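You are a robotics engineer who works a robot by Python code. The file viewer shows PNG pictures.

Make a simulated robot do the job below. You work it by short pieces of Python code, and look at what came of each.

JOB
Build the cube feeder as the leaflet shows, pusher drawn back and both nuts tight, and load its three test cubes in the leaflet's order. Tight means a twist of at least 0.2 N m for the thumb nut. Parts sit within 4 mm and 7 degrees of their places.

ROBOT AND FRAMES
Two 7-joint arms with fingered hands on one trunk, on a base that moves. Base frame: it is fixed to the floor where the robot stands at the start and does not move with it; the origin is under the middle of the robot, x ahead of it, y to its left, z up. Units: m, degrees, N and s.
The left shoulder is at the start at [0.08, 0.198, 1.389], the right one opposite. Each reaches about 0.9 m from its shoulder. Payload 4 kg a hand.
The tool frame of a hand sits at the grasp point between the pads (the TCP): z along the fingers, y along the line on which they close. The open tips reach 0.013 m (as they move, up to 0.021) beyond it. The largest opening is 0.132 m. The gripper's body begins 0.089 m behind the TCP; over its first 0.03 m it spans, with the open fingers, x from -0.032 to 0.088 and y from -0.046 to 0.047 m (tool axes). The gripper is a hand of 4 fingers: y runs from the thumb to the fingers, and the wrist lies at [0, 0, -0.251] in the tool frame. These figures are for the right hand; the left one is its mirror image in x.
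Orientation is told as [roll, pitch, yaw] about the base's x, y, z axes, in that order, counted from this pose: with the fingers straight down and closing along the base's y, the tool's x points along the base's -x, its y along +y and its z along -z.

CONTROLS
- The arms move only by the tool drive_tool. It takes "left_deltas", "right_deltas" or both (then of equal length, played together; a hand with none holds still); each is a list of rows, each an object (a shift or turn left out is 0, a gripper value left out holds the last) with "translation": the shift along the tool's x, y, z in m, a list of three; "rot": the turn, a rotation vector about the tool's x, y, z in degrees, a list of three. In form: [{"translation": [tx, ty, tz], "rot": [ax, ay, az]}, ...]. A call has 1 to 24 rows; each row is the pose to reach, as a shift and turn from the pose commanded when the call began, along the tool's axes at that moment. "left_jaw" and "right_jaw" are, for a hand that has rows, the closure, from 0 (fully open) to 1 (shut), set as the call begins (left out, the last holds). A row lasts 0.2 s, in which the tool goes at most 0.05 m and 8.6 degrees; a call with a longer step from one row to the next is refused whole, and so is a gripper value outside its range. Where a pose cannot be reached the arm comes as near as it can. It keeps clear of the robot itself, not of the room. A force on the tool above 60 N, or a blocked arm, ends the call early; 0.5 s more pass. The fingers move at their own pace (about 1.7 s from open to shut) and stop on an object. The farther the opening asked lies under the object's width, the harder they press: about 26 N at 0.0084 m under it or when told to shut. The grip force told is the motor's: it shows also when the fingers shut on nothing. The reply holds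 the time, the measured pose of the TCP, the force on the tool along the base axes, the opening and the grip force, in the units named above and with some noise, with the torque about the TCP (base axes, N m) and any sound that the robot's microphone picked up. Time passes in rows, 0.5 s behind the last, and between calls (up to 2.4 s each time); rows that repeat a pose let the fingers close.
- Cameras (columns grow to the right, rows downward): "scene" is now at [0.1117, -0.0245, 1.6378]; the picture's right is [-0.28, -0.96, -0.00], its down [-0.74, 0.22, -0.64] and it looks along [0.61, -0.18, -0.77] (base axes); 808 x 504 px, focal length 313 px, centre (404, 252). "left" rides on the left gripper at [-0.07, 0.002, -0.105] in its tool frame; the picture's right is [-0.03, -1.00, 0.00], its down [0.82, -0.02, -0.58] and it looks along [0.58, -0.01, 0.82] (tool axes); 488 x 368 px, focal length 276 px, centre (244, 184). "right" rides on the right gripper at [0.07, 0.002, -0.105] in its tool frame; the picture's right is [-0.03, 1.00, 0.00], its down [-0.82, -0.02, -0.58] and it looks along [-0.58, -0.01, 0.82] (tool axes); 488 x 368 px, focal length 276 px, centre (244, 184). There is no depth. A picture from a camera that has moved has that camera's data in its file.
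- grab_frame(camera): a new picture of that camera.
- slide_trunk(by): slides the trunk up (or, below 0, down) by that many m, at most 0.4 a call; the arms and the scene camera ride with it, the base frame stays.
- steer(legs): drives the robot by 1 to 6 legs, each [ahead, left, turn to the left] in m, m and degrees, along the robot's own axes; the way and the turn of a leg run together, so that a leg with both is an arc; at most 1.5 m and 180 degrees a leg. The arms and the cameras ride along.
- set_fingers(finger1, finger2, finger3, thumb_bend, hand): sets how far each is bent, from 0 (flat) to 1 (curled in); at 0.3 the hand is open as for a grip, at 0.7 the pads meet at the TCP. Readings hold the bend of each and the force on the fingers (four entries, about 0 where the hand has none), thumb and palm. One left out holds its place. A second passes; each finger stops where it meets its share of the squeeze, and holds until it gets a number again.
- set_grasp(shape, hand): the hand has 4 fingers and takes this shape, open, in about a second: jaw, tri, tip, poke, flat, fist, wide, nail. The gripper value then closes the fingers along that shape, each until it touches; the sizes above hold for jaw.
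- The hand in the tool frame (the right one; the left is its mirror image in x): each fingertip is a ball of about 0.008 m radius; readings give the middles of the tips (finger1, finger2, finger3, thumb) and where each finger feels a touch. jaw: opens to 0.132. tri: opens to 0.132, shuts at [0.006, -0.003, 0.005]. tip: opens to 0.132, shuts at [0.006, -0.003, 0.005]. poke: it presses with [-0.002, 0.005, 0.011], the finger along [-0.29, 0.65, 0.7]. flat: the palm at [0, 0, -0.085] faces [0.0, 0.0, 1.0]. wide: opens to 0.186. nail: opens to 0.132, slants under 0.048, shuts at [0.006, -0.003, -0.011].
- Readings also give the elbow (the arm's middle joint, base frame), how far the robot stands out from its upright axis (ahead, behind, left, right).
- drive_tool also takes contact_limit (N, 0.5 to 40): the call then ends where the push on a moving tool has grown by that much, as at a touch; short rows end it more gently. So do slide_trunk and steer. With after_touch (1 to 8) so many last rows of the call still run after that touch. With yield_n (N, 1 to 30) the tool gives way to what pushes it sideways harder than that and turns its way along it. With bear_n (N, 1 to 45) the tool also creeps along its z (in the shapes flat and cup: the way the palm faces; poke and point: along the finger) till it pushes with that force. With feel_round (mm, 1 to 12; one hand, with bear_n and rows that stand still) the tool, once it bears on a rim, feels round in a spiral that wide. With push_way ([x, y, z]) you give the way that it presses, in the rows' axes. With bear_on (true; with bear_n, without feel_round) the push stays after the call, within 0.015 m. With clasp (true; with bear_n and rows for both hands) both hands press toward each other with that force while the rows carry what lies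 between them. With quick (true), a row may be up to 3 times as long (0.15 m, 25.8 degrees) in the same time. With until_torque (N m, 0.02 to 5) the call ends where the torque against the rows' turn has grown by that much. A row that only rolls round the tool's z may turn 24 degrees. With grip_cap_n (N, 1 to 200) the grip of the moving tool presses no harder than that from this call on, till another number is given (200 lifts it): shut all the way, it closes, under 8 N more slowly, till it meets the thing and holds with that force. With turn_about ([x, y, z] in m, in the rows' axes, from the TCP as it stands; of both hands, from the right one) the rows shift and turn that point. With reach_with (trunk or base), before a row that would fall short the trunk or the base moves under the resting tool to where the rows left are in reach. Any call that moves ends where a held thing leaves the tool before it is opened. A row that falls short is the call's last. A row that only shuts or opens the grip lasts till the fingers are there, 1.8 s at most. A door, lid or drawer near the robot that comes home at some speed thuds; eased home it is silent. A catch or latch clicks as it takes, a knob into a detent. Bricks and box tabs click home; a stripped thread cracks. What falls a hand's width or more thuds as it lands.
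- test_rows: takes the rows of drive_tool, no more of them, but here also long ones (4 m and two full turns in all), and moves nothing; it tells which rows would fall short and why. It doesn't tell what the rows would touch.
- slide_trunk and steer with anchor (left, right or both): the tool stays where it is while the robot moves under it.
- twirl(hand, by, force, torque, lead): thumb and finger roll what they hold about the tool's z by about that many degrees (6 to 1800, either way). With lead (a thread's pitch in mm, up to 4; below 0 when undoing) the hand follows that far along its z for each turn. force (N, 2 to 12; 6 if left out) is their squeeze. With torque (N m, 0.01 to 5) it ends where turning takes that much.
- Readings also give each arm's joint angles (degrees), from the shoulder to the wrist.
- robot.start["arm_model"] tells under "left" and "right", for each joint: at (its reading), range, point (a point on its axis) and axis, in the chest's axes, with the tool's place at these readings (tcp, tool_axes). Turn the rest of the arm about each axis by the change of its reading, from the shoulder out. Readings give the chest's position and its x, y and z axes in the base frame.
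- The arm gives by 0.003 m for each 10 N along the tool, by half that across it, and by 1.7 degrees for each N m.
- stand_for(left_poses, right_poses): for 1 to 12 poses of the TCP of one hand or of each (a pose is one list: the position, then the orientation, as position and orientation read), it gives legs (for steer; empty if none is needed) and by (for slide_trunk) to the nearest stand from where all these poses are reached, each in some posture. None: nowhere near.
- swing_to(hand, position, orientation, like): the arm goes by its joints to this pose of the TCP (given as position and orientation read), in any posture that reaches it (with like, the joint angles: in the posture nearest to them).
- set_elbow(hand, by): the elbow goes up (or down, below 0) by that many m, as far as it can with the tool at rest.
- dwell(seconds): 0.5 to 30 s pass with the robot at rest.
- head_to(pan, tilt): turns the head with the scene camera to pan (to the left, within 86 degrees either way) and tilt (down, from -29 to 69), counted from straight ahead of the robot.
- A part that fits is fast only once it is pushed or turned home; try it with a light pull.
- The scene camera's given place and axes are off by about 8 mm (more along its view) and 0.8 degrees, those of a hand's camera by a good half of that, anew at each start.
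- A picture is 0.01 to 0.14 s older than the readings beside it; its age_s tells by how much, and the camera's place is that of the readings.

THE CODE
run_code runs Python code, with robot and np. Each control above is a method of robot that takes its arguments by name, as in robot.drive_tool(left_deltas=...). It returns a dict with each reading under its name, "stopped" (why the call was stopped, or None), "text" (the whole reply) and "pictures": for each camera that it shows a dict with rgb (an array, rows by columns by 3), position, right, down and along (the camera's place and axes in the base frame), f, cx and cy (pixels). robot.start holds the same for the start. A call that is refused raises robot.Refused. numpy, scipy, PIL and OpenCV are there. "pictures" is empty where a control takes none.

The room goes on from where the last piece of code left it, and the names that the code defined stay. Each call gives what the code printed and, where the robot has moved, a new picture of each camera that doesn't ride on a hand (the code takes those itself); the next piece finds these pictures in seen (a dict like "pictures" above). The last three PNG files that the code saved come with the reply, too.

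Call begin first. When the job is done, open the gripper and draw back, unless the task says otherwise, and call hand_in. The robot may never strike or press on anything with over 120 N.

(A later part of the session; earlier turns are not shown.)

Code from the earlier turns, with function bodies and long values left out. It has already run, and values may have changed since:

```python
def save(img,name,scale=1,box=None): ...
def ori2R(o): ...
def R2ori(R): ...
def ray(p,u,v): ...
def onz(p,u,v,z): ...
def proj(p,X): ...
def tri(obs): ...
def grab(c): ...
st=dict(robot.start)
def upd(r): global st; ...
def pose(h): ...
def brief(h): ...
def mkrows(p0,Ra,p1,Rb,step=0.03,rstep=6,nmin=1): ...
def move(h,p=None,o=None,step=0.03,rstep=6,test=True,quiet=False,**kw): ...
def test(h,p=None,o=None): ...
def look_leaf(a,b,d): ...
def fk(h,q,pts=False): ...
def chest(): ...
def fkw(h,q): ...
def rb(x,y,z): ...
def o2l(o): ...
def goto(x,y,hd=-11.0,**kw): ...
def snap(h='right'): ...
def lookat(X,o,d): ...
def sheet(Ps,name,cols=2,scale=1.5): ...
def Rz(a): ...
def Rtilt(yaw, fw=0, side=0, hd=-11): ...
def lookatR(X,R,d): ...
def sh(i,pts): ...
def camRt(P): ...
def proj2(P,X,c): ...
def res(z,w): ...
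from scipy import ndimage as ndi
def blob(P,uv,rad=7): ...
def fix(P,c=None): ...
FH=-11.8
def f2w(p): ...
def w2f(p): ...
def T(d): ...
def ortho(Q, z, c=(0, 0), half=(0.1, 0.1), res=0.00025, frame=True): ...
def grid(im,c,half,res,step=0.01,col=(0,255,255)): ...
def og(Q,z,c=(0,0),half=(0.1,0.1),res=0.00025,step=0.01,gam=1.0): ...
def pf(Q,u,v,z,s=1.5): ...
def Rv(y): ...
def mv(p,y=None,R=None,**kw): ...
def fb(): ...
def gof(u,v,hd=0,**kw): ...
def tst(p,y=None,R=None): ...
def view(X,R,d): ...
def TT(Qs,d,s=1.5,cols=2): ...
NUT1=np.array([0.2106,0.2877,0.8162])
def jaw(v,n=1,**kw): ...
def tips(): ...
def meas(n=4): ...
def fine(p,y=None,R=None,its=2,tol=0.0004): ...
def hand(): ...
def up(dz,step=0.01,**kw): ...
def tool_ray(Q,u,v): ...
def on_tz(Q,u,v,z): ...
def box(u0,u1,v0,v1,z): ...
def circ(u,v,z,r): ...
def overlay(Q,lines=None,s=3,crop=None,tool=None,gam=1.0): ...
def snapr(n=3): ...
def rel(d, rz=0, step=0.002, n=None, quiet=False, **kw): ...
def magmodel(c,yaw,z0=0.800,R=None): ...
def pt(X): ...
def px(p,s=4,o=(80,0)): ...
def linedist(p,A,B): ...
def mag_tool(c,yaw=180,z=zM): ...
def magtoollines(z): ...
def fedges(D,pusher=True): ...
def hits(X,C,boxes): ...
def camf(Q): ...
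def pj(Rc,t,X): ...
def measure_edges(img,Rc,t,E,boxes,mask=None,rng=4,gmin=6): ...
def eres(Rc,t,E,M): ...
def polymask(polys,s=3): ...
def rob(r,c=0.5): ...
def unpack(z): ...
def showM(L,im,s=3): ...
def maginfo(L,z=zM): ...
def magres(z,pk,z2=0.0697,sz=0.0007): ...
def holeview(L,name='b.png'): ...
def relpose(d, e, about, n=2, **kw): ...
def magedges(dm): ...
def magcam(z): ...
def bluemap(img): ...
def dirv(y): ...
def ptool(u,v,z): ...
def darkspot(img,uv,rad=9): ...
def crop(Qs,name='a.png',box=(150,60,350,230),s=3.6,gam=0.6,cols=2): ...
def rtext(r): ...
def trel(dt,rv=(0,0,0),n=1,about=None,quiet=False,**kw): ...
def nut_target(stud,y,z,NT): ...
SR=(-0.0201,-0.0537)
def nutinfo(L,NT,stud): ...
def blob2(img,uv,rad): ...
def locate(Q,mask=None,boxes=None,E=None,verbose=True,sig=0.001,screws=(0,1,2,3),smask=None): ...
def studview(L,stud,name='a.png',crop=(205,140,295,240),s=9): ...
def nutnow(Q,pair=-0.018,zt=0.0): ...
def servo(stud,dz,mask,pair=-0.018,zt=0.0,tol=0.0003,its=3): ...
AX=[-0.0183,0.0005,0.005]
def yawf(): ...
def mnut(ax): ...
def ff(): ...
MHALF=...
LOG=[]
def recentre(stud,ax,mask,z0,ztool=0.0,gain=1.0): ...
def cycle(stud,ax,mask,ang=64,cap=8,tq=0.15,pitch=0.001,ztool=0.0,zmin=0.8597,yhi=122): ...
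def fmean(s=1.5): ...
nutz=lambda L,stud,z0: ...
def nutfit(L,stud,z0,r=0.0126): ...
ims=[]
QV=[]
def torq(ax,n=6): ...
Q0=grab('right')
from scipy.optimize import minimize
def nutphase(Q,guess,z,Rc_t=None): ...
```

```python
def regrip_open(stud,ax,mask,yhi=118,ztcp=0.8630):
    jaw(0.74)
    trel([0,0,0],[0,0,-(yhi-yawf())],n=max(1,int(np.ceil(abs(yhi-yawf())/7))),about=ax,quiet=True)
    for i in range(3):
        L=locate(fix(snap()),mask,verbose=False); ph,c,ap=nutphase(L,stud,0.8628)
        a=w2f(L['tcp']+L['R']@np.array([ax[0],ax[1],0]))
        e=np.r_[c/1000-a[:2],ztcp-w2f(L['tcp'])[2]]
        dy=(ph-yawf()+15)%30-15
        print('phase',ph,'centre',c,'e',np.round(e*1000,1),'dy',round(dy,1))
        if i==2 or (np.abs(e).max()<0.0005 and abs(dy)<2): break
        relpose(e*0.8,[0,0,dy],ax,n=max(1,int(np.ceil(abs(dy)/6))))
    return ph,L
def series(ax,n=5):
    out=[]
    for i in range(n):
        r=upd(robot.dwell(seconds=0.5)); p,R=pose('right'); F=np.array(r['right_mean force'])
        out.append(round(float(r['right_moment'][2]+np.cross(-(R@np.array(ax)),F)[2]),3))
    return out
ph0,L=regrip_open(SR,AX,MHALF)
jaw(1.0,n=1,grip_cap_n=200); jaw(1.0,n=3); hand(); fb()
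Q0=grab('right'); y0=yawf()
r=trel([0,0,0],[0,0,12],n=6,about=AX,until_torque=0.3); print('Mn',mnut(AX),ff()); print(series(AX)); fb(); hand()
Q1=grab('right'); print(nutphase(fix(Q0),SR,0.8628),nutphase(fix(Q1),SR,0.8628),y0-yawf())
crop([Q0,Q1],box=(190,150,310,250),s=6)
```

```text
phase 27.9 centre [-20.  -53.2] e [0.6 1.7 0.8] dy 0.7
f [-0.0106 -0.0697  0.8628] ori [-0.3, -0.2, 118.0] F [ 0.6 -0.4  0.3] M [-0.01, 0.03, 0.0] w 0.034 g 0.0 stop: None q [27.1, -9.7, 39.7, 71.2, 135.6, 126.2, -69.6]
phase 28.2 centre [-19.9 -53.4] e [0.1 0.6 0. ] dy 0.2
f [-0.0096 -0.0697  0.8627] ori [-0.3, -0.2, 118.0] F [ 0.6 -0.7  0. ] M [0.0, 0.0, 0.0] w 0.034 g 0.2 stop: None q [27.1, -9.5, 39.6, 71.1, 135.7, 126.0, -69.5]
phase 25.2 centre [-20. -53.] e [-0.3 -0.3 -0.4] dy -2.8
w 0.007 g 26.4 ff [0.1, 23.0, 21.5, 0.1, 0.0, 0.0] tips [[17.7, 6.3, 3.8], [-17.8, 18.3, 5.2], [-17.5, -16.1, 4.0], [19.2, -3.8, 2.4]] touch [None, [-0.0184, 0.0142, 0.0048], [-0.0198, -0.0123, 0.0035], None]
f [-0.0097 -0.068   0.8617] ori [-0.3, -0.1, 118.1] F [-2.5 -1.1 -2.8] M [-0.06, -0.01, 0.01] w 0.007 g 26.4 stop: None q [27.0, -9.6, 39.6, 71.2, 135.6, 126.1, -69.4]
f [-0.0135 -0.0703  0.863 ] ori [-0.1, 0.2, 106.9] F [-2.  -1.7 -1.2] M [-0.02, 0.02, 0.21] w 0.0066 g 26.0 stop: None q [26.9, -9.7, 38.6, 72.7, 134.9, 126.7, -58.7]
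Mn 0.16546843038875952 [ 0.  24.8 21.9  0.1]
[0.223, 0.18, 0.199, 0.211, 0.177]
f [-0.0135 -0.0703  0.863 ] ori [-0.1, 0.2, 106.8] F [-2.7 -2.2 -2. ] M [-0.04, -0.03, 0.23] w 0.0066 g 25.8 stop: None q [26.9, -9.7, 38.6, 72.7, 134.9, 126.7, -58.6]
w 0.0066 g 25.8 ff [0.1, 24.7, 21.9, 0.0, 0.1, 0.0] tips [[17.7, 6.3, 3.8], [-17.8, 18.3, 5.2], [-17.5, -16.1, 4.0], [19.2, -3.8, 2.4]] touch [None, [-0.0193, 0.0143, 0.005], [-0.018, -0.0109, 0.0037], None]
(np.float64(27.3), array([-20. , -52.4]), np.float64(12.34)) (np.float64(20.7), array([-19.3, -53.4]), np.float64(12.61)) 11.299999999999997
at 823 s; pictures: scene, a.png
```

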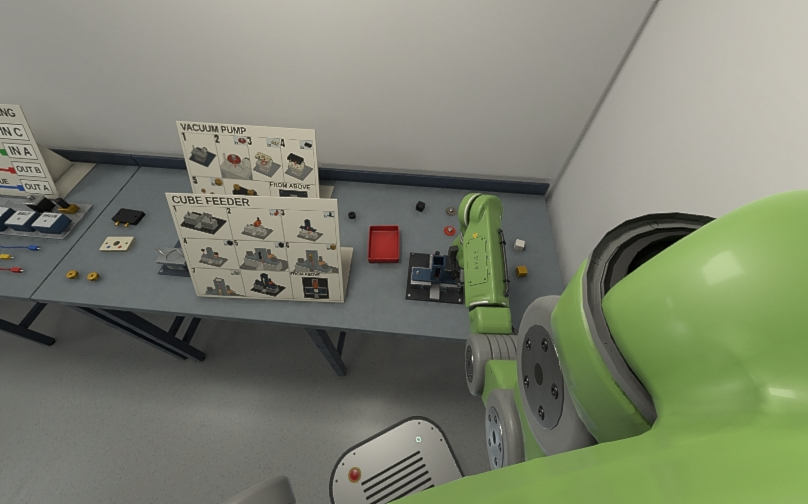

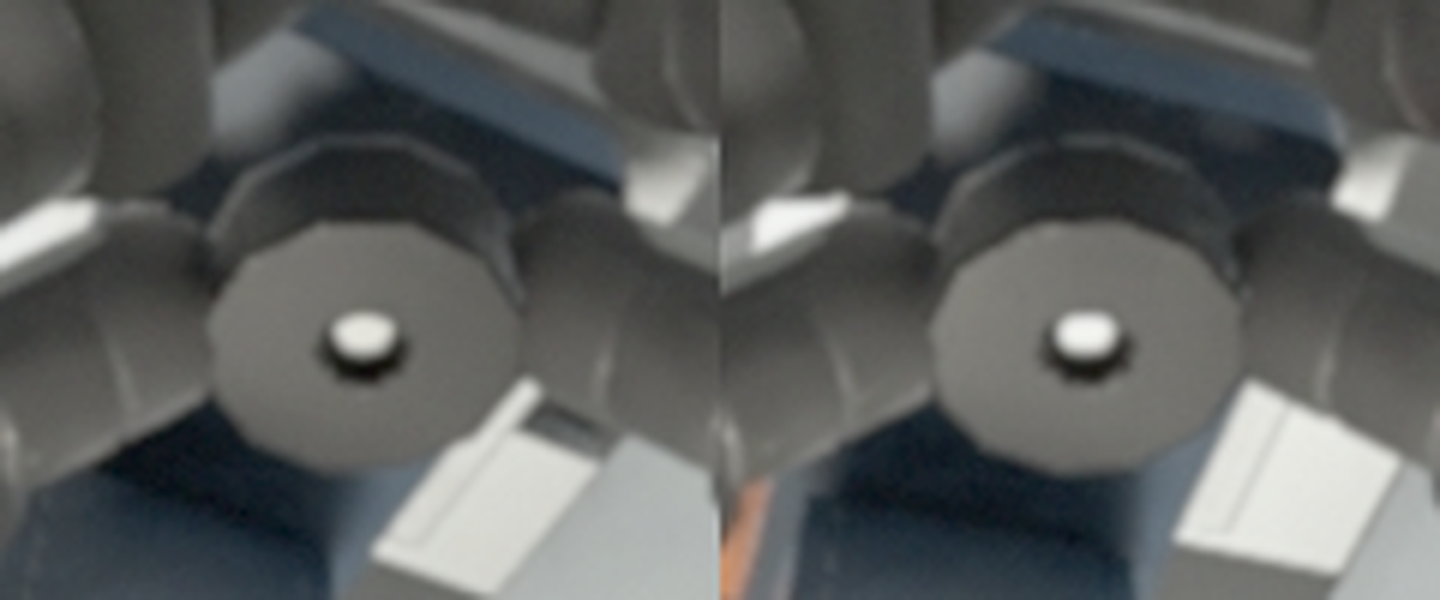

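```python
for i in range(3):
    r=trel([0,0,0],[0,0,4],n=3,about=AX,quiet=True); T_=torq(AX,8); Q1=grab('right')
    print(round(yawf(),1),T_,ff(),nutphase(fix(Q1),SR,0.8628))
    if T_[0]>0.28 or T_[0]<0.17: break
crop([Q0,Q1],box=(190,150,310,250),s=6)
```

```text
102.6 (0.186, 0.209, array([-0.9, -1.5, -1.6])) [ 0.  24.  22.9  0.1] (np.float64(15.4), array([-20.4, -53.5]), np.float64(12.48))
98.7 (0.183, 0.185, array([ 0.1, -1.2, -1.4])) [ 0.  23.4 23.6  0. ] (np.float64(13.9), array([-20.3, -51. ]), np.float64(12.65))
94.8 (0.214, 0.215, array([ 0.1, -1.9, -1.6])) [ 0.  23.7 23.6  0. ] (np.float64(11.9), array([-20.3, -52.1]), np.float64(12.51))
at 841 s; pictures: scene, a.png
```

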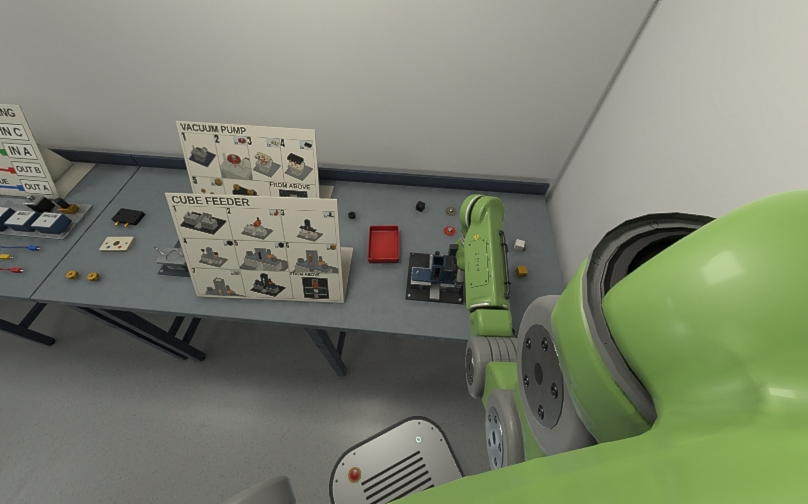

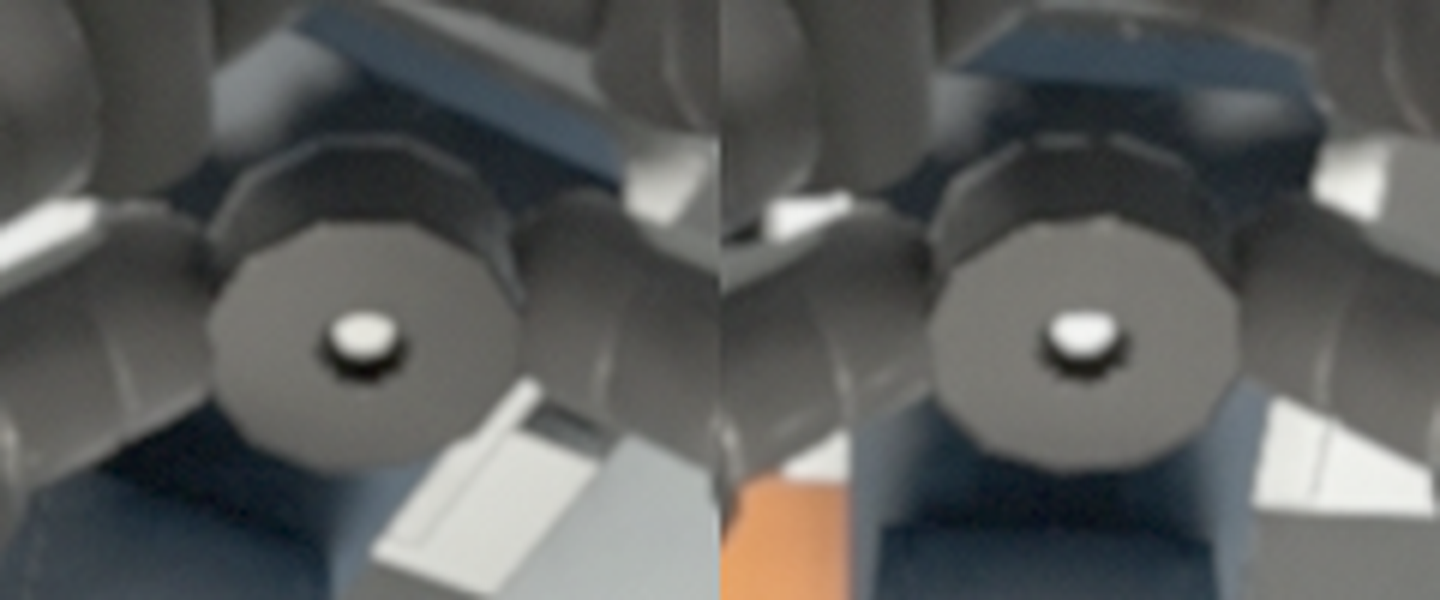

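```python
def firm(stud,ax,mask,steps=(12,5,5,5),goal=0.28,yhi=None,ztcp=0.8628):
    if yhi is None:
        ph,_,_=nutphase(fix(grab('right')),stud,0.8628); yhi=92+(ph-92)%30
    ph0,L=regrip_open(stud,ax,mask,yhi,ztcp)
    jaw(1.0,n=1,grip_cap_n=200); jaw(1.0,n=3); print('gripped',round(yawf(),1),torq(ax,3),ff())
    Q0=grab('right'); best=0
    for a in steps:
        r=trel([0,0,0],[0,0,a],n=max(2,int(a/2)),about=ax,quiet=True,until_torque=0.36); T_=torq(ax,8); Q1=grab('right')
        print(round(yawf(),1),T_,ff(),nutphase(fix(Q1),stud,0.8628),r['stopped'] or '')
        if T_[0]>goal or T_[0]<best-0.05 or r['stopped']: break
        best=max(best,T_[0])
    crop([Q0,Q1],box=(190,150,310,250) if ax[0]<0 else (180,85,320,195),s=5)
firm(SR,AX,MHALF)
```

```text
phase 12.5 centre [-20.7 -52.1] e [-0.8 -0.1 -1.3] dy 0.7
f [-0.016  -0.0707  0.8621] ori [-0.1, -0.2, 102.3] F [-0.2  0.7  0.6] M [0.02, 0.0, -0.02] w 0.0349 g 0.0 stop: None q [27.3, -9.8, 38.0, 73.5, 135.3, 126.9, -54.6]
phase 9.4 centre [-20.9 -52.1] e [-0.4  0.5  0.1] dy -2.9
f [-0.0167 -0.0688  0.8634] ori [0.0, -0.2, 99.8] F [-0.3 -0.4  0.1] M [0.0, -0.02, 0.02] w 0.0349 g 0.0 stop: None q [27.2, -10.0, 38.0, 74.0, 135.0, 127.2, -52.1]
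phase 11.9 centre [-20.6 -52.2] e [ 0.4 -0.1 -0.3] dy 2.1
gripped 99.8 (0.028, 0.027, array([ 0. ,  0.1, -1.4])) [ 0.1 23.1 23.1  0. ]
88.0 (0.168, 0.176, array([-0.5,  1. , -1. ])) [ 0.  24.9 24.4  0. ] (np.float64(4.3), array([-20.3, -53.7]), np.float64(12.25)) 
83.1 (0.179, 0.168, array([0.7, 1.4, 0.4])) [ 0.  24.1 25.1  0. ] (np.float64(29.7), array([-19.8, -53.4]), np.float64(12.29)) 
78.0 (0.11, 0.112, array([0.2, 1.5, 0.3])) [ 0.  24.1 24.   0. ] (np.float64(22.8), array([-19.5, -53.3]), np.float64(12.6))
at 870 s; pictures: scene, a.png
```

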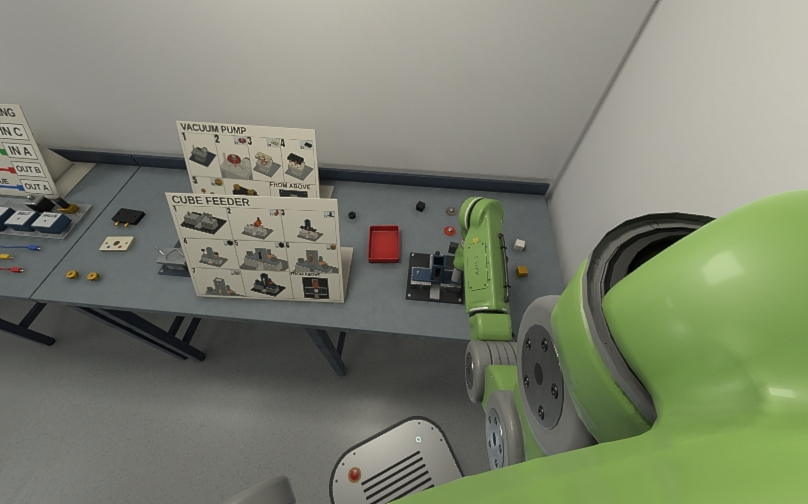

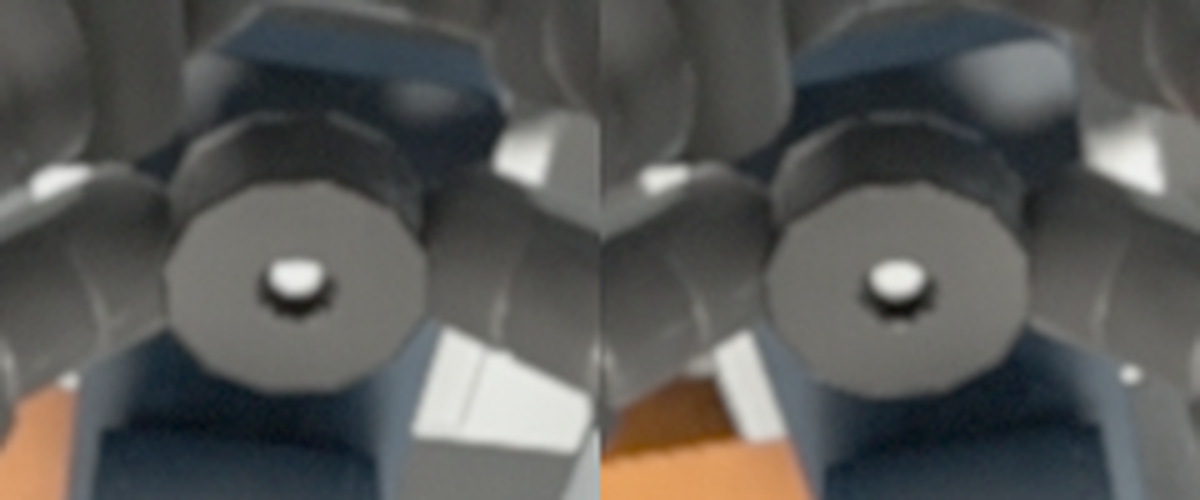

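```python
print([ (k,st[k]) for k in st if k not in robot.start and k!='text'])
print(torq(AX,10)); hand()
```

```text
[("right joints allow a turn about the tool's z of", [200.0, -150.0]), ("left joints allow a turn about the tool's z of", [330.0, -30.0]), ('left_mean force', [0.31, -0.09, 0.2]), ('right_mean force', [0.85, 1.8, 0.4]), ('right_touch', [None, [-0.0185, 0.0135, 0.0047], [-0.0185, -0.0121, 0.0045], None]), ('stopped in row 11 (right hand)', "the force on the tool changed by as much as was asked; the commanded pose now lies on the row's line, as far along as the tool got"), ('stopped in row 3 (right hand)', 'the held thing left the tool; the commanded pose is now the measured one'), ('stopped in row 7 (right hand)', "the force on the tool changed by as much as was asked; the commanded pose now lies on the row's line, as far along as the tool got"), ('stopped in row 4 (right hand)', 'the torque grew by the amount asked; the commanded pose is now the measured one'), ('stopped in row 18 (right hand)', "the force on the tool changed by as much as was asked; the commanded pose now lies on the row's line, as far along as the tool got"), ('stops so far', 2), ('stopped in row 6 (right hand)', "the arm was blocked (arm near the robot's body); the commanded pose is now the measured one"), ('stopped in row 5 (right hand)', "the arm was blocked (arm near the robot's body); the commanded pose is now the measured one"), ('fingers rolled', 40.0), ('strokes', 1), ('stopped in row 10 (right hand)', "the force on the tool changed by as much as was asked; the commanded pose now lies on the row's line, as far along as the tool got"), ('stopped in row 8 (right hand)', "the force on the tool changed by as much as was asked; the commanded pose now lies on the row's line, as far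 along as the tool got")]
(0.067, 0.069, array([0.2, 1.4, 0.2]))
w 0.0049 g 26.6 ff [0.0, 24.0, 24.0, 0.0, 0.1, 0.0] tips [[18.3, 6.0, 4.9], [-18.0, 18.3, 4.2], [-17.9, -17.4, 5.3], [17.7, -3.4, 5.1]] touch [None, [-0.0188, 0.0134, 0.004], [-0.0178, -0.0118, 0.0052], None]
at 875 s; pictures: scene
```

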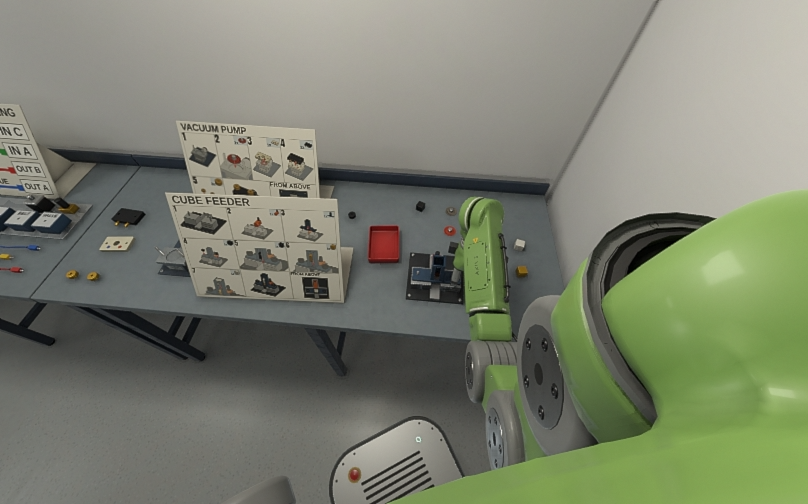

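```python
KNOWN=set(robot.start)|{'left_mean force','right_mean force','right_touch','stops so far','fingers rolled','strokes'}
_upd=upd
def upd(r):
    for k in r:
        if k not in KNOWN and not k.startswith('stopped') and 'joints allow' not in k: print('!!',k,r[k])
    return _upd(r)
for a in (5,5,5,5):
    r=trel([0,0,0],[0,0,a],n=3,about=AX,quiet=True,until_torque=0.3); m0=mnut(AX); sr=series(AX,4); Q1=grab('right')
    print(round(yawf(),1),round(m0,3),sr,np.round(Rz(FH).T@st['right_mean force'],1),ff(),nutphase(fix(Q1),SR,0.8628),r['stopped'] or '')
    if np.mean(sr)>0.27 or r['stopped']: break
crop([Q1],box=(170,140,330,260),s=7,cols=1)
```

```text
73.3 0.253 [0.214, 0.23, 0.24, 0.229] [ 0.8  0.9 -1.4] [ 0.  24.9 25.3  0.1] (np.float64(22.4), array([-19.3, -52.1]), np.float64(12.85)) 
68.2 0.332 [0.289, 0.295, 0.319, 0.27] [-0.9 -0.8 -1.3] [ 0.1 26.  25.3  0.1] (np.float64(17.9), array([-20.2, -51.9]), np.float64(12.73))
at 881 s; pictures: scene, a.png
```

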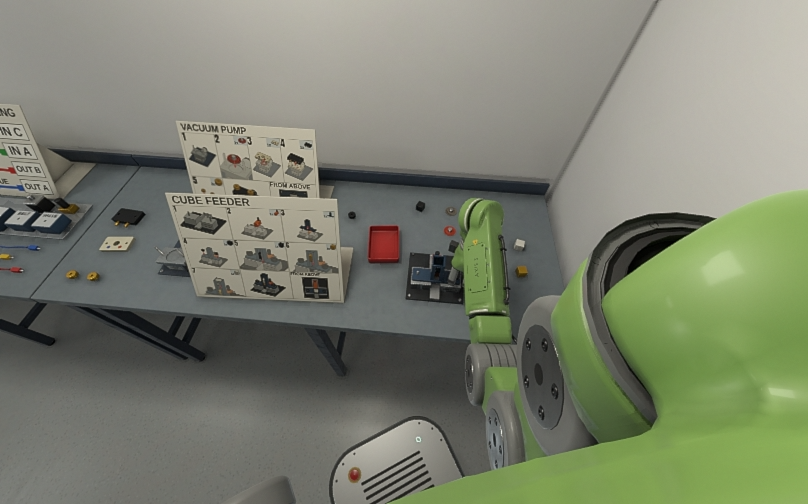

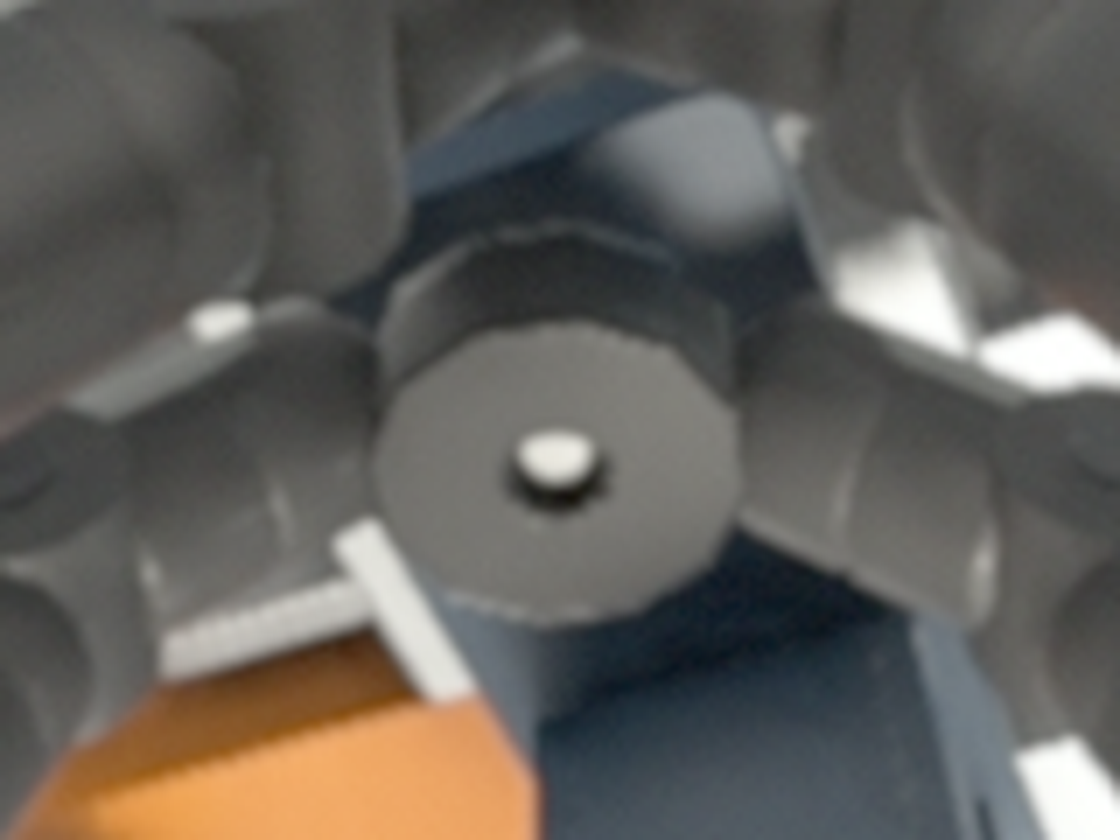

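```python
def firm(stud,ax,mask,steps=(6,4,4,4),goal=0.33,yhi=None,ztcp=0.8628,tq=0.4):
    if yhi is None:
        ph,_,_=nutphase(fix(grab('right')),stud,0.8628); yhi=92+(ph-92)%30
    ph0,L=regrip_open(stud,ax,mask,yhi,ztcp)
    jaw(1.0,n=1,grip_cap_n=200); jaw(1.0,n=3); print('gripped',round(yawf(),1),torq(ax,3),ff())
    Q0=grab('right')
    for a in steps:
        r=trel([0,0,0],[0,0,a],n=max(2,int(a/2)),about=ax,quiet=True,until_torque=tq); m0=mnut(ax); sr=series(ax,4); Q1=grab('right')
        print(round(yawf(),1),round(m0,3),sr,np.round(Rz(FH).T@st['right_mean force'],1),ff(),nutphase(fix(Q1),stud,0.8628),r['stopped'] or '')
        if np.mean(sr)>goal or r['stopped'] or np.linalg.norm(st['right_mean force'][:2])>7: break
    crop([Q0,Q1],box=(190,150,310,250) if ax[0]<0 else (180,85,320,195),s=5)
firm(SR,AX,MHALF)
```

```text
phase 20.8 centre [-20.8 -52. ] e [ 0.2  0.  -0.3] dy 3.0
f [-0.0119 -0.0684  0.8618] ori [0.0, 0.1, 110.9] F [ 0.3 -0.3  0.4] M [0.05, 0.0, 0.02] w 0.0333 g 0.1 stop: None q [26.9, -9.7, 38.9, 72.3, 135.1, 126.6, -62.6]
phase 16.5 centre [-20.5 -52.3] e [ 0.4 -0.2 -0. ] dy -4.4
f [-0.015  -0.0696  0.8622] ori [-0.4, 0.2, 106.6] F [0.2 0.1 0. ] M [-0.02, -0.03, -0.02] w 0.0333 g 0.1 stop: None q [27.0, -10.0, 38.4, 73.4, 135.2, 126.4, -58.3]
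phase 17.7 centre [-21.1 -52. ] e [-0.4  0.7 -0.4] dy 1.1
gripped 106.1 (-0.279, -0.27, array([-0.5, -0.2, -0.5])) [ 0.  21.3 21.   0.1]
100.1 -0.152 [-0.196, -0.147, -0.191, -0.168] [-0.4 -0.   0.8] [ 0.  21.1 20.5  0.1] (np.float64(18.8), array([-19.9, -53.5]), np.float64(12.5)) 
96.4 -0.118 [-0.125, -0.089, -0.099, -0.111] [0.9 1.5 1. ] [ 0.  20.6 21.1  0. ] (np.float64(18.1), array([-20.3, -52.2]), np.float64(12.59)) 
92.7 -0.032 [-0.089, -0.095, -0.089, -0.077] [-0.3 -1.1 -1.6] [ 0.  20.6 20.4  0. ] (np.float64(18.6), array([-20.3, -51.8]), np.float64(12.42)) 
89.0 0.205 [0.173, 0.174, 0.181, 0.148] [ 0.4 -1.1 -1.4] [ 0.  20.5 21.1  0. ] (np.float64(17.8), array([-20.7, -52.4]), np.float64(12.46))
at 905 s; pictures: scene, a.png
```

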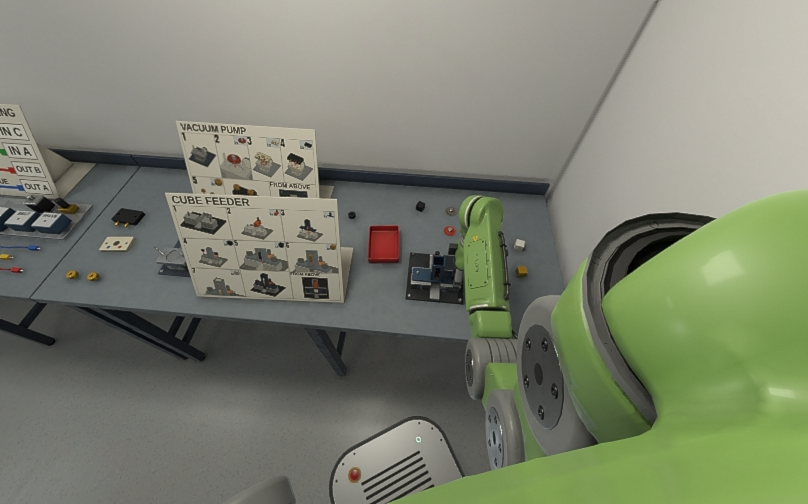

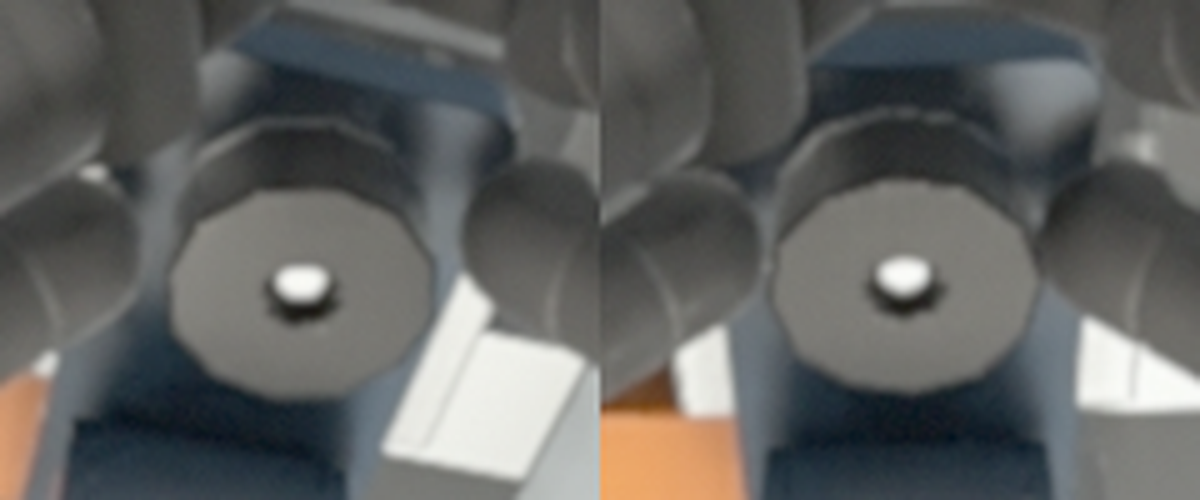

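```python
hand()
jaw(0.72); rel([0,0,0.003],n=2); jaw(0.77)
def regrip_open(stud,ax,mask,yhi=118,ztcp=0.8638):
    jaw(0.77)
    trel([0,0,0],[0,0,-(yhi-yawf())],n=max(1,int(np.ceil(abs(yhi-yawf())/7))),about=ax,quiet=True)
    for i in range(3):
        L=locate(fix(snap()),mask,verbose=False); ph,c,ap=nutphase(L,stud,0.8628)
        a=w2f(L['tcp']+L['R']@np.array([ax[0],ax[1],0]))
        e=np.r_[c/1000-a[:2],ztcp-0.5*(w2f(L['tcp'])[2]+st['right_position'][2])]
        print('phase',ph,'centre',c,'e',np.round(e*1000,1),'yaw',round(yawf(),1),ff())
        if i==2 or np.abs(e).max()<0.0005: break
        rel(e*0.8,n=1,quiet=True)
    return ph,L
def firm(stud,ax,mask,steps=(6,4,4,4),goal=0.33,yhi=None,ztcp=0.8638,tq=0.4):
    if yhi is None:
        ph,_,_=nutphase(fix(grab('right')),stud,0.8628); yhi=92+(ph-92)%30+2
    ph0,L=regrip_open(stud,ax,mask,yhi,ztcp)
    jaw(1.0,n=1,grip_cap_n=8); jaw(1.0,n=4,grip_cap_n=200); print('gripped',round(yawf(),1),torq(ax,3),ff(),st['right_touch'])
    Q0=grab('right'); Q1=Q0
    if max(abs(t[1]) for t in st['right_touch'] if t)<0.016:
      for a in steps:
        r=trel([0,0,0],[0,0,a],n=max(2,int(a/2)),about=ax,quiet=True,until_torque=tq); m0=mnut(ax); sr=series(ax,4); Q1=grab('right')
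        print(round(yawf(),1),round(m0,3),sr,np.round(Rz(FH).T@st['right_mean force'],1),ff(),nutphase(fix(Q1),stud,0.8628),r['stopped'] or '')
        if np.mean(sr)>goal or r['stopped'] or np.linalg.norm(st['right_mean force'][:2])>7: break
    crop([Q0,Q1],box=(190,150,310,250) if ax[0]<0 else (180,85,320,195),s=5)
firm(SR,AX,MHALF,yhi=110)
```

```text
w 0.0049 g 26.1 ff [0.0, 20.5, 21.1, 0.0, 0.0, 0.0] tips [[18.2, 6.5, 5.5], [-17.9, 22.7, 4.5], [-17.2, -19.8, 4.8], [18.0, -1.9, 3.6]] touch [None, [-0.019, 0.0204, 0.0139], [-0.018, -0.02, 0.0149], None]
f [-0.0184 -0.0701  0.8655] ori [-0.1, 0.0, 88.7] F [ 0.  -0.2  0.3] M [-0.01, 0.02, 0.0] w 0.037 g 0.0 stop: None q [27.1, -10.1, 37.3, 75.5, 133.9, 128.8, -41.8]
phase 21.6 centre [-20.3 -52.2] e [-0.2 -0.2 -1.6] yaw 109.7 [0.  0.1 0.  0. ]
phase 16.4 centre [-20.4 -52.3] e [ 0.1  0.3 -1.1] yaw 109.7 [0.1 0.1 0.  0. ]
phase 17.1 centre [-20.5 -52.4] e [-0.4 -0.3  0.6] yaw 109.7 [0.1 0.  0.  0. ]
gripped 109.6 (-0.03, -0.027, array([-0.2, -0.1, -2.1])) [ 0.1 22.3 22.2  0. ] [None, [-0.0185, 0.0145, 0.0046], [-0.0191, -0.0112, 0.0037], None]
104.2 0.194 [0.161, 0.135, 0.173, 0.107] [ 0.3 -1.5 -2.1] [ 0.1 23.  22.9  0.1] (np.float64(17.2), array([-19.8, -53.6]), np.float64(12.46)) 
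100.2 0.261 [0.253, 0.248, 0.249, 0.238] [ 1.9 -1.7 -1.4] [ 0.  23.3 24.7  0.1] (np.float64(17.8), array([-20.3, -52.6]), np.float64(12.42)) 
96.4 0.281 [0.3, 0.313, 0.332, 0.309] [ 1.8 -1.4 -1.5] [ 0.  23.8 25.3  0. ] (np.float64(16.5), array([-19.8, -52.4]), np.float64(12.48)) 
92.5 0.316 [0.289, 0.285, 0.312, 0.299] [ 0.6 -0.9 -3.2] [ 0.  24.5 24.5  0. ] (np.float64(11.3), array([-21.1, -53. ]), np.float64(12.23))
at 932 s; pictures: scene, a.png
```

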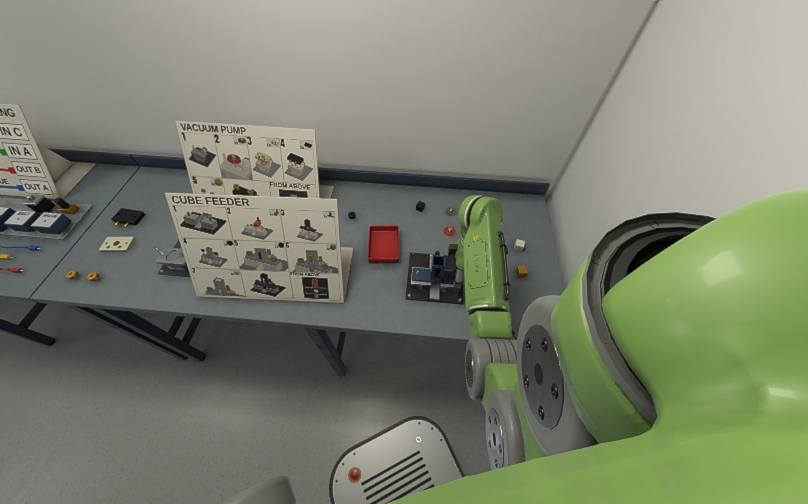

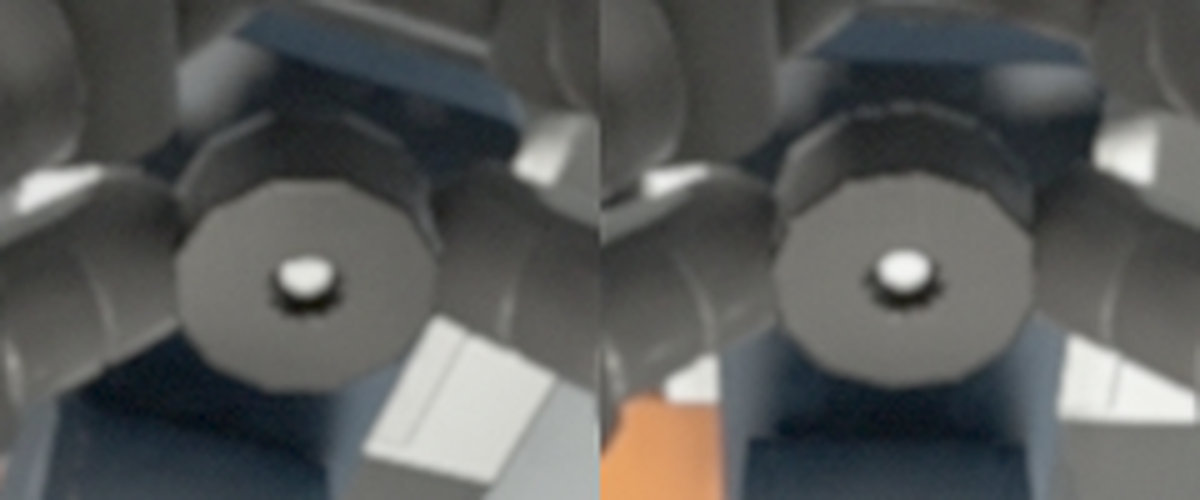

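```python
trel([0,0,0],[0,0,-5],n=2,about=AX)
jaw(0.76); jaw(0.68); up(0.03,0.008); rel([0,-0.03,0.08],step=0.02)
mv([0.05,-0.06,0.99],60)
gof(-0.33,0.088,30); fb()
```

```text
f [-0.0171 -0.069   0.8629] ori [-0.2, -0.1, 97.0] F [-0.  -1.2 -3. ] M [-0.04, -0.01, 0.09] w 0.0066 g 26.2 stop: None q [27.1, -10.0, 37.6, 74.5, 134.8, 127.4, -49.3]
f [-0.0178 -0.0702  0.894 ] ori [-0.2, 0.0, 96.8] F [ 0.8  0.1 -0.9] M [-0.01, -0.02, 0.01] w 0.0419 g 0.0 stop: None q [27.1, -11.8, 43.0, 75.2, 129.9, 134.8, -54.1]
f [-0.017  -0.1008  0.9727] ori [-0.2, -0.1, 96.8] F [ 0.8 -0.1  0. ] M [0.02, 0.01, -0.02] w 0.0419 g 0.0 stop: None q [31.7, -17.5, 62.2, 69.9, 116.2, 152.5, -72.4]
f [ 0.0515 -0.0592  0.9893] ori [-0.1, 0.2, 59.9] F [0.3 0.7 0.2] M [0.02, -0.01, -0.03] w 0.0419 g 0.2 stop: None q [26.1, 1.9, 51.4, 60.8, 116.9, 151.3, -29.0]
base [0.3321, -0.047, 18.5] None [0.3342, -0.0417, 1.3891]
base f [-0.328  0.086  0.   ]
f [ 0.295  -0.0088  0.9882] ori [0.1, 0.3, 60.0] F [ 0.5 -0.5 -0.4] M [-0.03, -0.01, 0.0] w 0.0419 g 0.1 stop: None q [26.1, 1.9, 51.3, 60.8, 116.9, 151.3, -29.0]
at 944 s; pictures: scene
```

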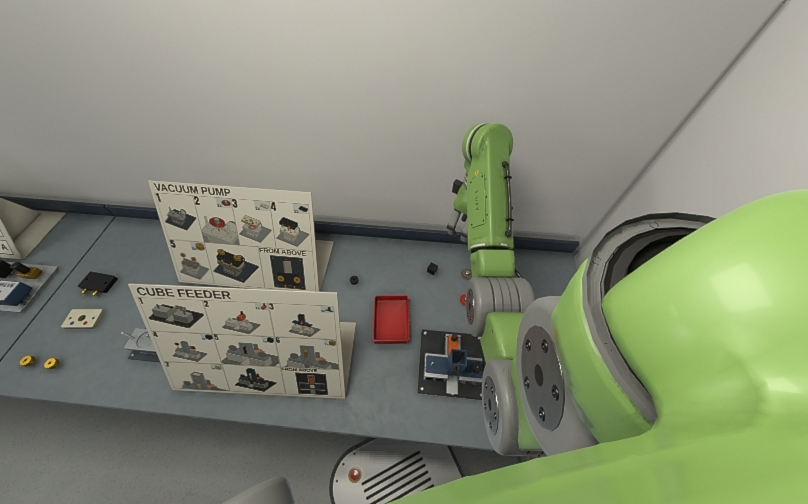

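```python
mv([0.22,0.14,0.96],80)
r=upd(robot.slide_trunk(by=-0.05)); fb()
NY=80; G=NUT1[:2]-0.018*dirv(NY)
if tst([*G,0.86],NY):
    mv([*G,0.86],NY,step=0.015)
    mv([*G,0.835],NY,step=0.008)
Q=snapr(1); print(nutphase(Q,NUT1[:2],0.8157))
save((255*(Q['rgb']/255.)**0.6),'a.png',2.5)
```

```text
f [0.2182 0.1391 0.9612] ori [-0.2, 0.0, 79.9] F [-0.2 -0.8  0.9] M [-0.02, -0.02, 0.04] w 0.0421 g 0.0 stop: None q [4.8, -5.9, 49.6, 69.6, 119.2, 148.7, -25.4]
f [0.2203 0.139  0.9123] ori [-0.2, 0.0, 79.8] F [ 0.3  0.4 -0.4] M [0.0, 0.01, 0.03] w 0.0421 g 0.1 stop: None q [4.9, -5.9, 49.3, 69.7, 119.3, 148.6, -25.3]
f [0.2043 0.2709 0.8579] ori [0.2, 0.0, 80.3] F [-0.4 -0.1  0.9] M [0.03, -0.01, 0.01] w 0.0421 g 0.1 stop: None q [-10.1, 13.2, 27.5, 63.0, 132.8, 130.4, 2.6]
f [0.2082 0.2684 0.836 ] ori [-0.3, 0.0, 80.0] F [ 0.2  1.2 -0.2] M [-0.03, -0.02, 0.0] w 0.0421 g 0.1 stop: None q [-9.8, 14.7, 23.7, 61.9, 136.3, 124.4, 6.5]
(np.float64(19.6), array([211.2, 288.7]), np.float64(12.48))
at 951 s; pictures: scene, a.png
```

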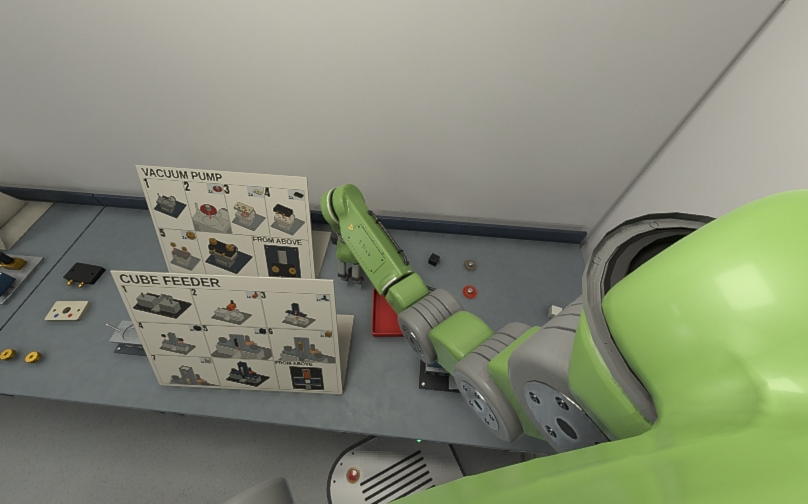

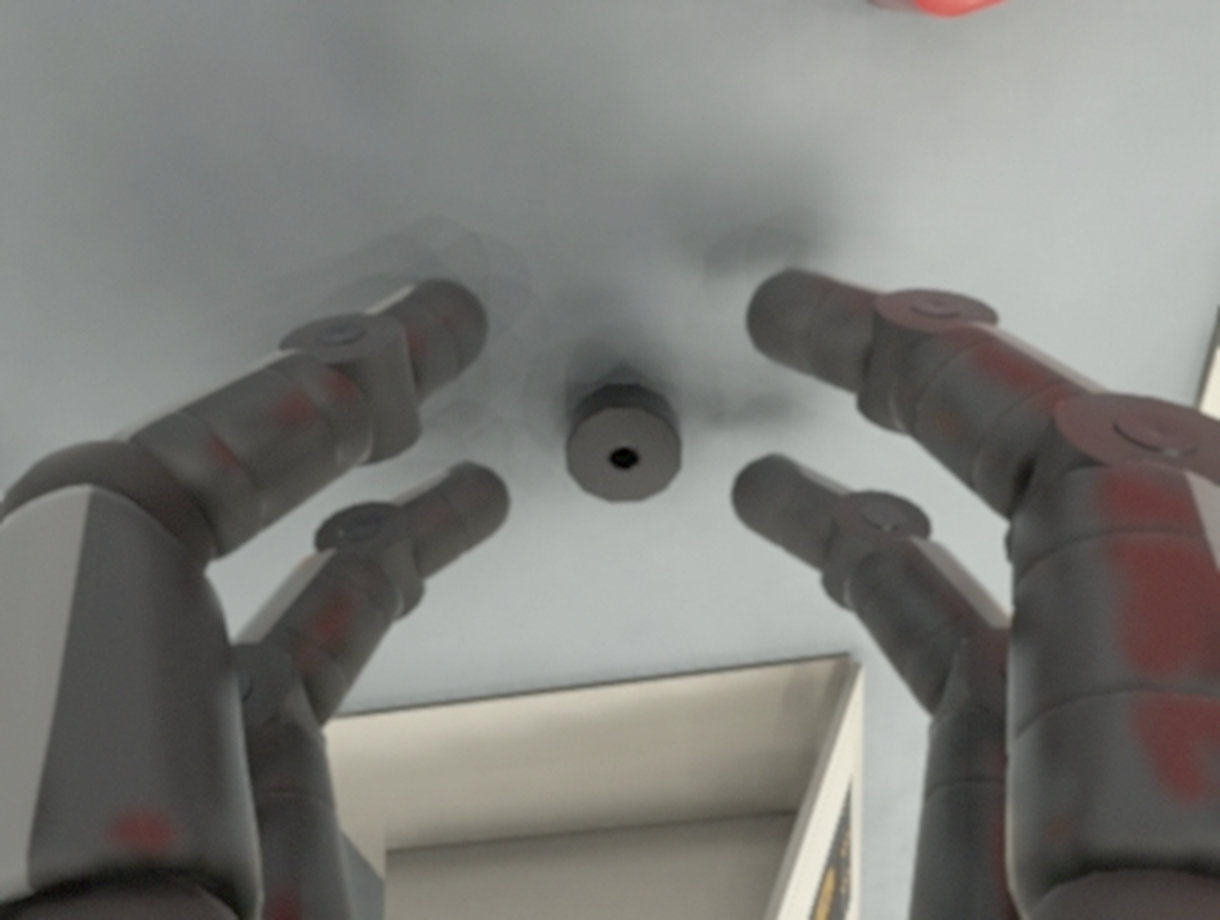

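```python
rel([0,0.0015,-0.014],step=0.004)
Q=snapr(1); zt=Q['tcp'][2]-0.8157; N=nutnow(Q,-0.018,zt); print(N)
trel([N[0]+0.0182,N[1]-0.0003,0.001],n=1)
r=rel([0,0,-0.009],step=0.001,contact_limit=2.5)
rel([0,0,0.0012],n=1)
Q0=snapr(1); N=nutnow(Q0); print(N)
if abs(N[0]+0.0182)>0.001 or abs(N[1])>0.0015:
    trel([N[0]+0.0182,N[1]-0.0003,0],n=1); Q0=snapr(1); N=nutnow(Q0); print(N)
jaw(0.76,grip_cap_n=6); r=jaw(1.0,n=8,grip_cap_n=6); hand(); fb()
Q1=snapr(1); hand()
up(0.004,0.002); Q2=snapr(1); upd(robot.dwell(seconds=4)); Q3=snapr(1); hand()
for q in (Q1,Q2,Q3): print(nutnow(q))
crop([Q0,Q1,Q2,Q3],box=(170,130,330,260),s=4.4)
```

```text
f [0.207  0.2709 0.8234] ori [-0.3, 0.0, 80.0] F [ 0.8 -0.6 -0.1] M [-0.01, 0.02, 0.04] w 0.0421 g 0.1 stop: None q [-10.0, 15.4, 21.6, 61.0, 138.3, 121.1, 8.7]
[-0.01789925 -0.00019829  0.0078    ]
f [0.2092 0.2712 0.8217] ori [-0.3, 0.0, 80.0] F [ 0.  -1.  -0.1] M [0.03, -0.04, 0.02] w 0.0421 g 0.1 stop: None q [-10.0, 15.6, 21.5, 60.9, 138.4, 120.8, 8.8]
f [0.2091 0.2707 0.8144] ori [-0.3, -0.1, 80.0] F [0.2 0.1 2.2] M [0.01, 0.04, 0.0] w 0.0426 g 0.0 stop: stopped in row 9 (right hand): the force on the tool changed by as much as was asked; the commanded pose now lies on the row's line, as far along as the tool got q [-9.9, 16.0, 20.4, 60.4, 139.5, 119.0, 9.7]
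f [0.2093 0.27   0.8156] ori [-0.3, -0.1, 79.9] F [-0.5 -0.1  0.6] M [-0.02, 0.01, 0.0] w 0.0426 g 0.0 stop: None q [-9.9, 15.8, 20.7, 60.6, 139.3, 119.4, 9.6]
[-1.73177695e-02  4.70798383e-04 -1.38777878e-17]
w 0.0071 g 5.9 ff [0.0, 5.3, 5.3, 0.0, 0.0, 0.0] tips [[18.4, 6.4, 3.9], [-18.3, 18.1, 4.8], [-17.3, -19.3, 5.3], [17.4, -6.6, 3.3]] touch [None, [-0.0179, 0.0124, 0.0052], [-0.0183, -0.0131, 0.0049], None]
f [0.2092 0.2699 0.8156] ori [-0.3, 0.0, 80.0] F [-0.5 -0.7 -1.4] M [0.01, 0.0, 0.01] w 0.0071 g 5.9 stop: None q [-9.9, 15.9, 20.7, 60.6, 139.3, 119.4, 9.6]
w 0.0071 g 6.0 ff [0.1, 5.4, 5.3, 0.0, 0.0, 0.0] tips [[18.4, 6.4, 3.9], [-18.3, 18.1, 4.8], [-17.3, -19.3, 5.3], [17.4, -6.6, 3.3]] touch [None, [-0.0179, 0.012, 0.0049], [-0.0179, -0.0136, 0.0053], None]
f [0.2092 0.2721 0.8198] ori [-0.4, -0.2, 79.9] F [-0.3  0.1  0.2] M [-0.01, 0.02, 0.0] w 0.0071 g 6.0 stop: None q [-9.9, 15.7, 21.2, 60.8, 138.8, 120.2, 9.1]
w 0.0071 g 6.4 ff [0.0, 5.3, 5.3, 0.0, 0.0, 0.0] tips [[18.4, 6.4, 3.9], [-18.3, 18.1, 4.8], [-17.3, -19.3, 5.3], [17.4, -6.6, 3.3]] touch [None, [-0.0173, 0.0125, 0.005], [-0.0179, -0.0131, 0.0044], None]
[-0.01767152 -0.00059665  0.        ]
[-1.76738837e-02 -6.15227430e-04  1.38777878e-17]
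[-0.01768052 -0.00060713  0.        ]
at 971 s; pictures: scene, a.png
```

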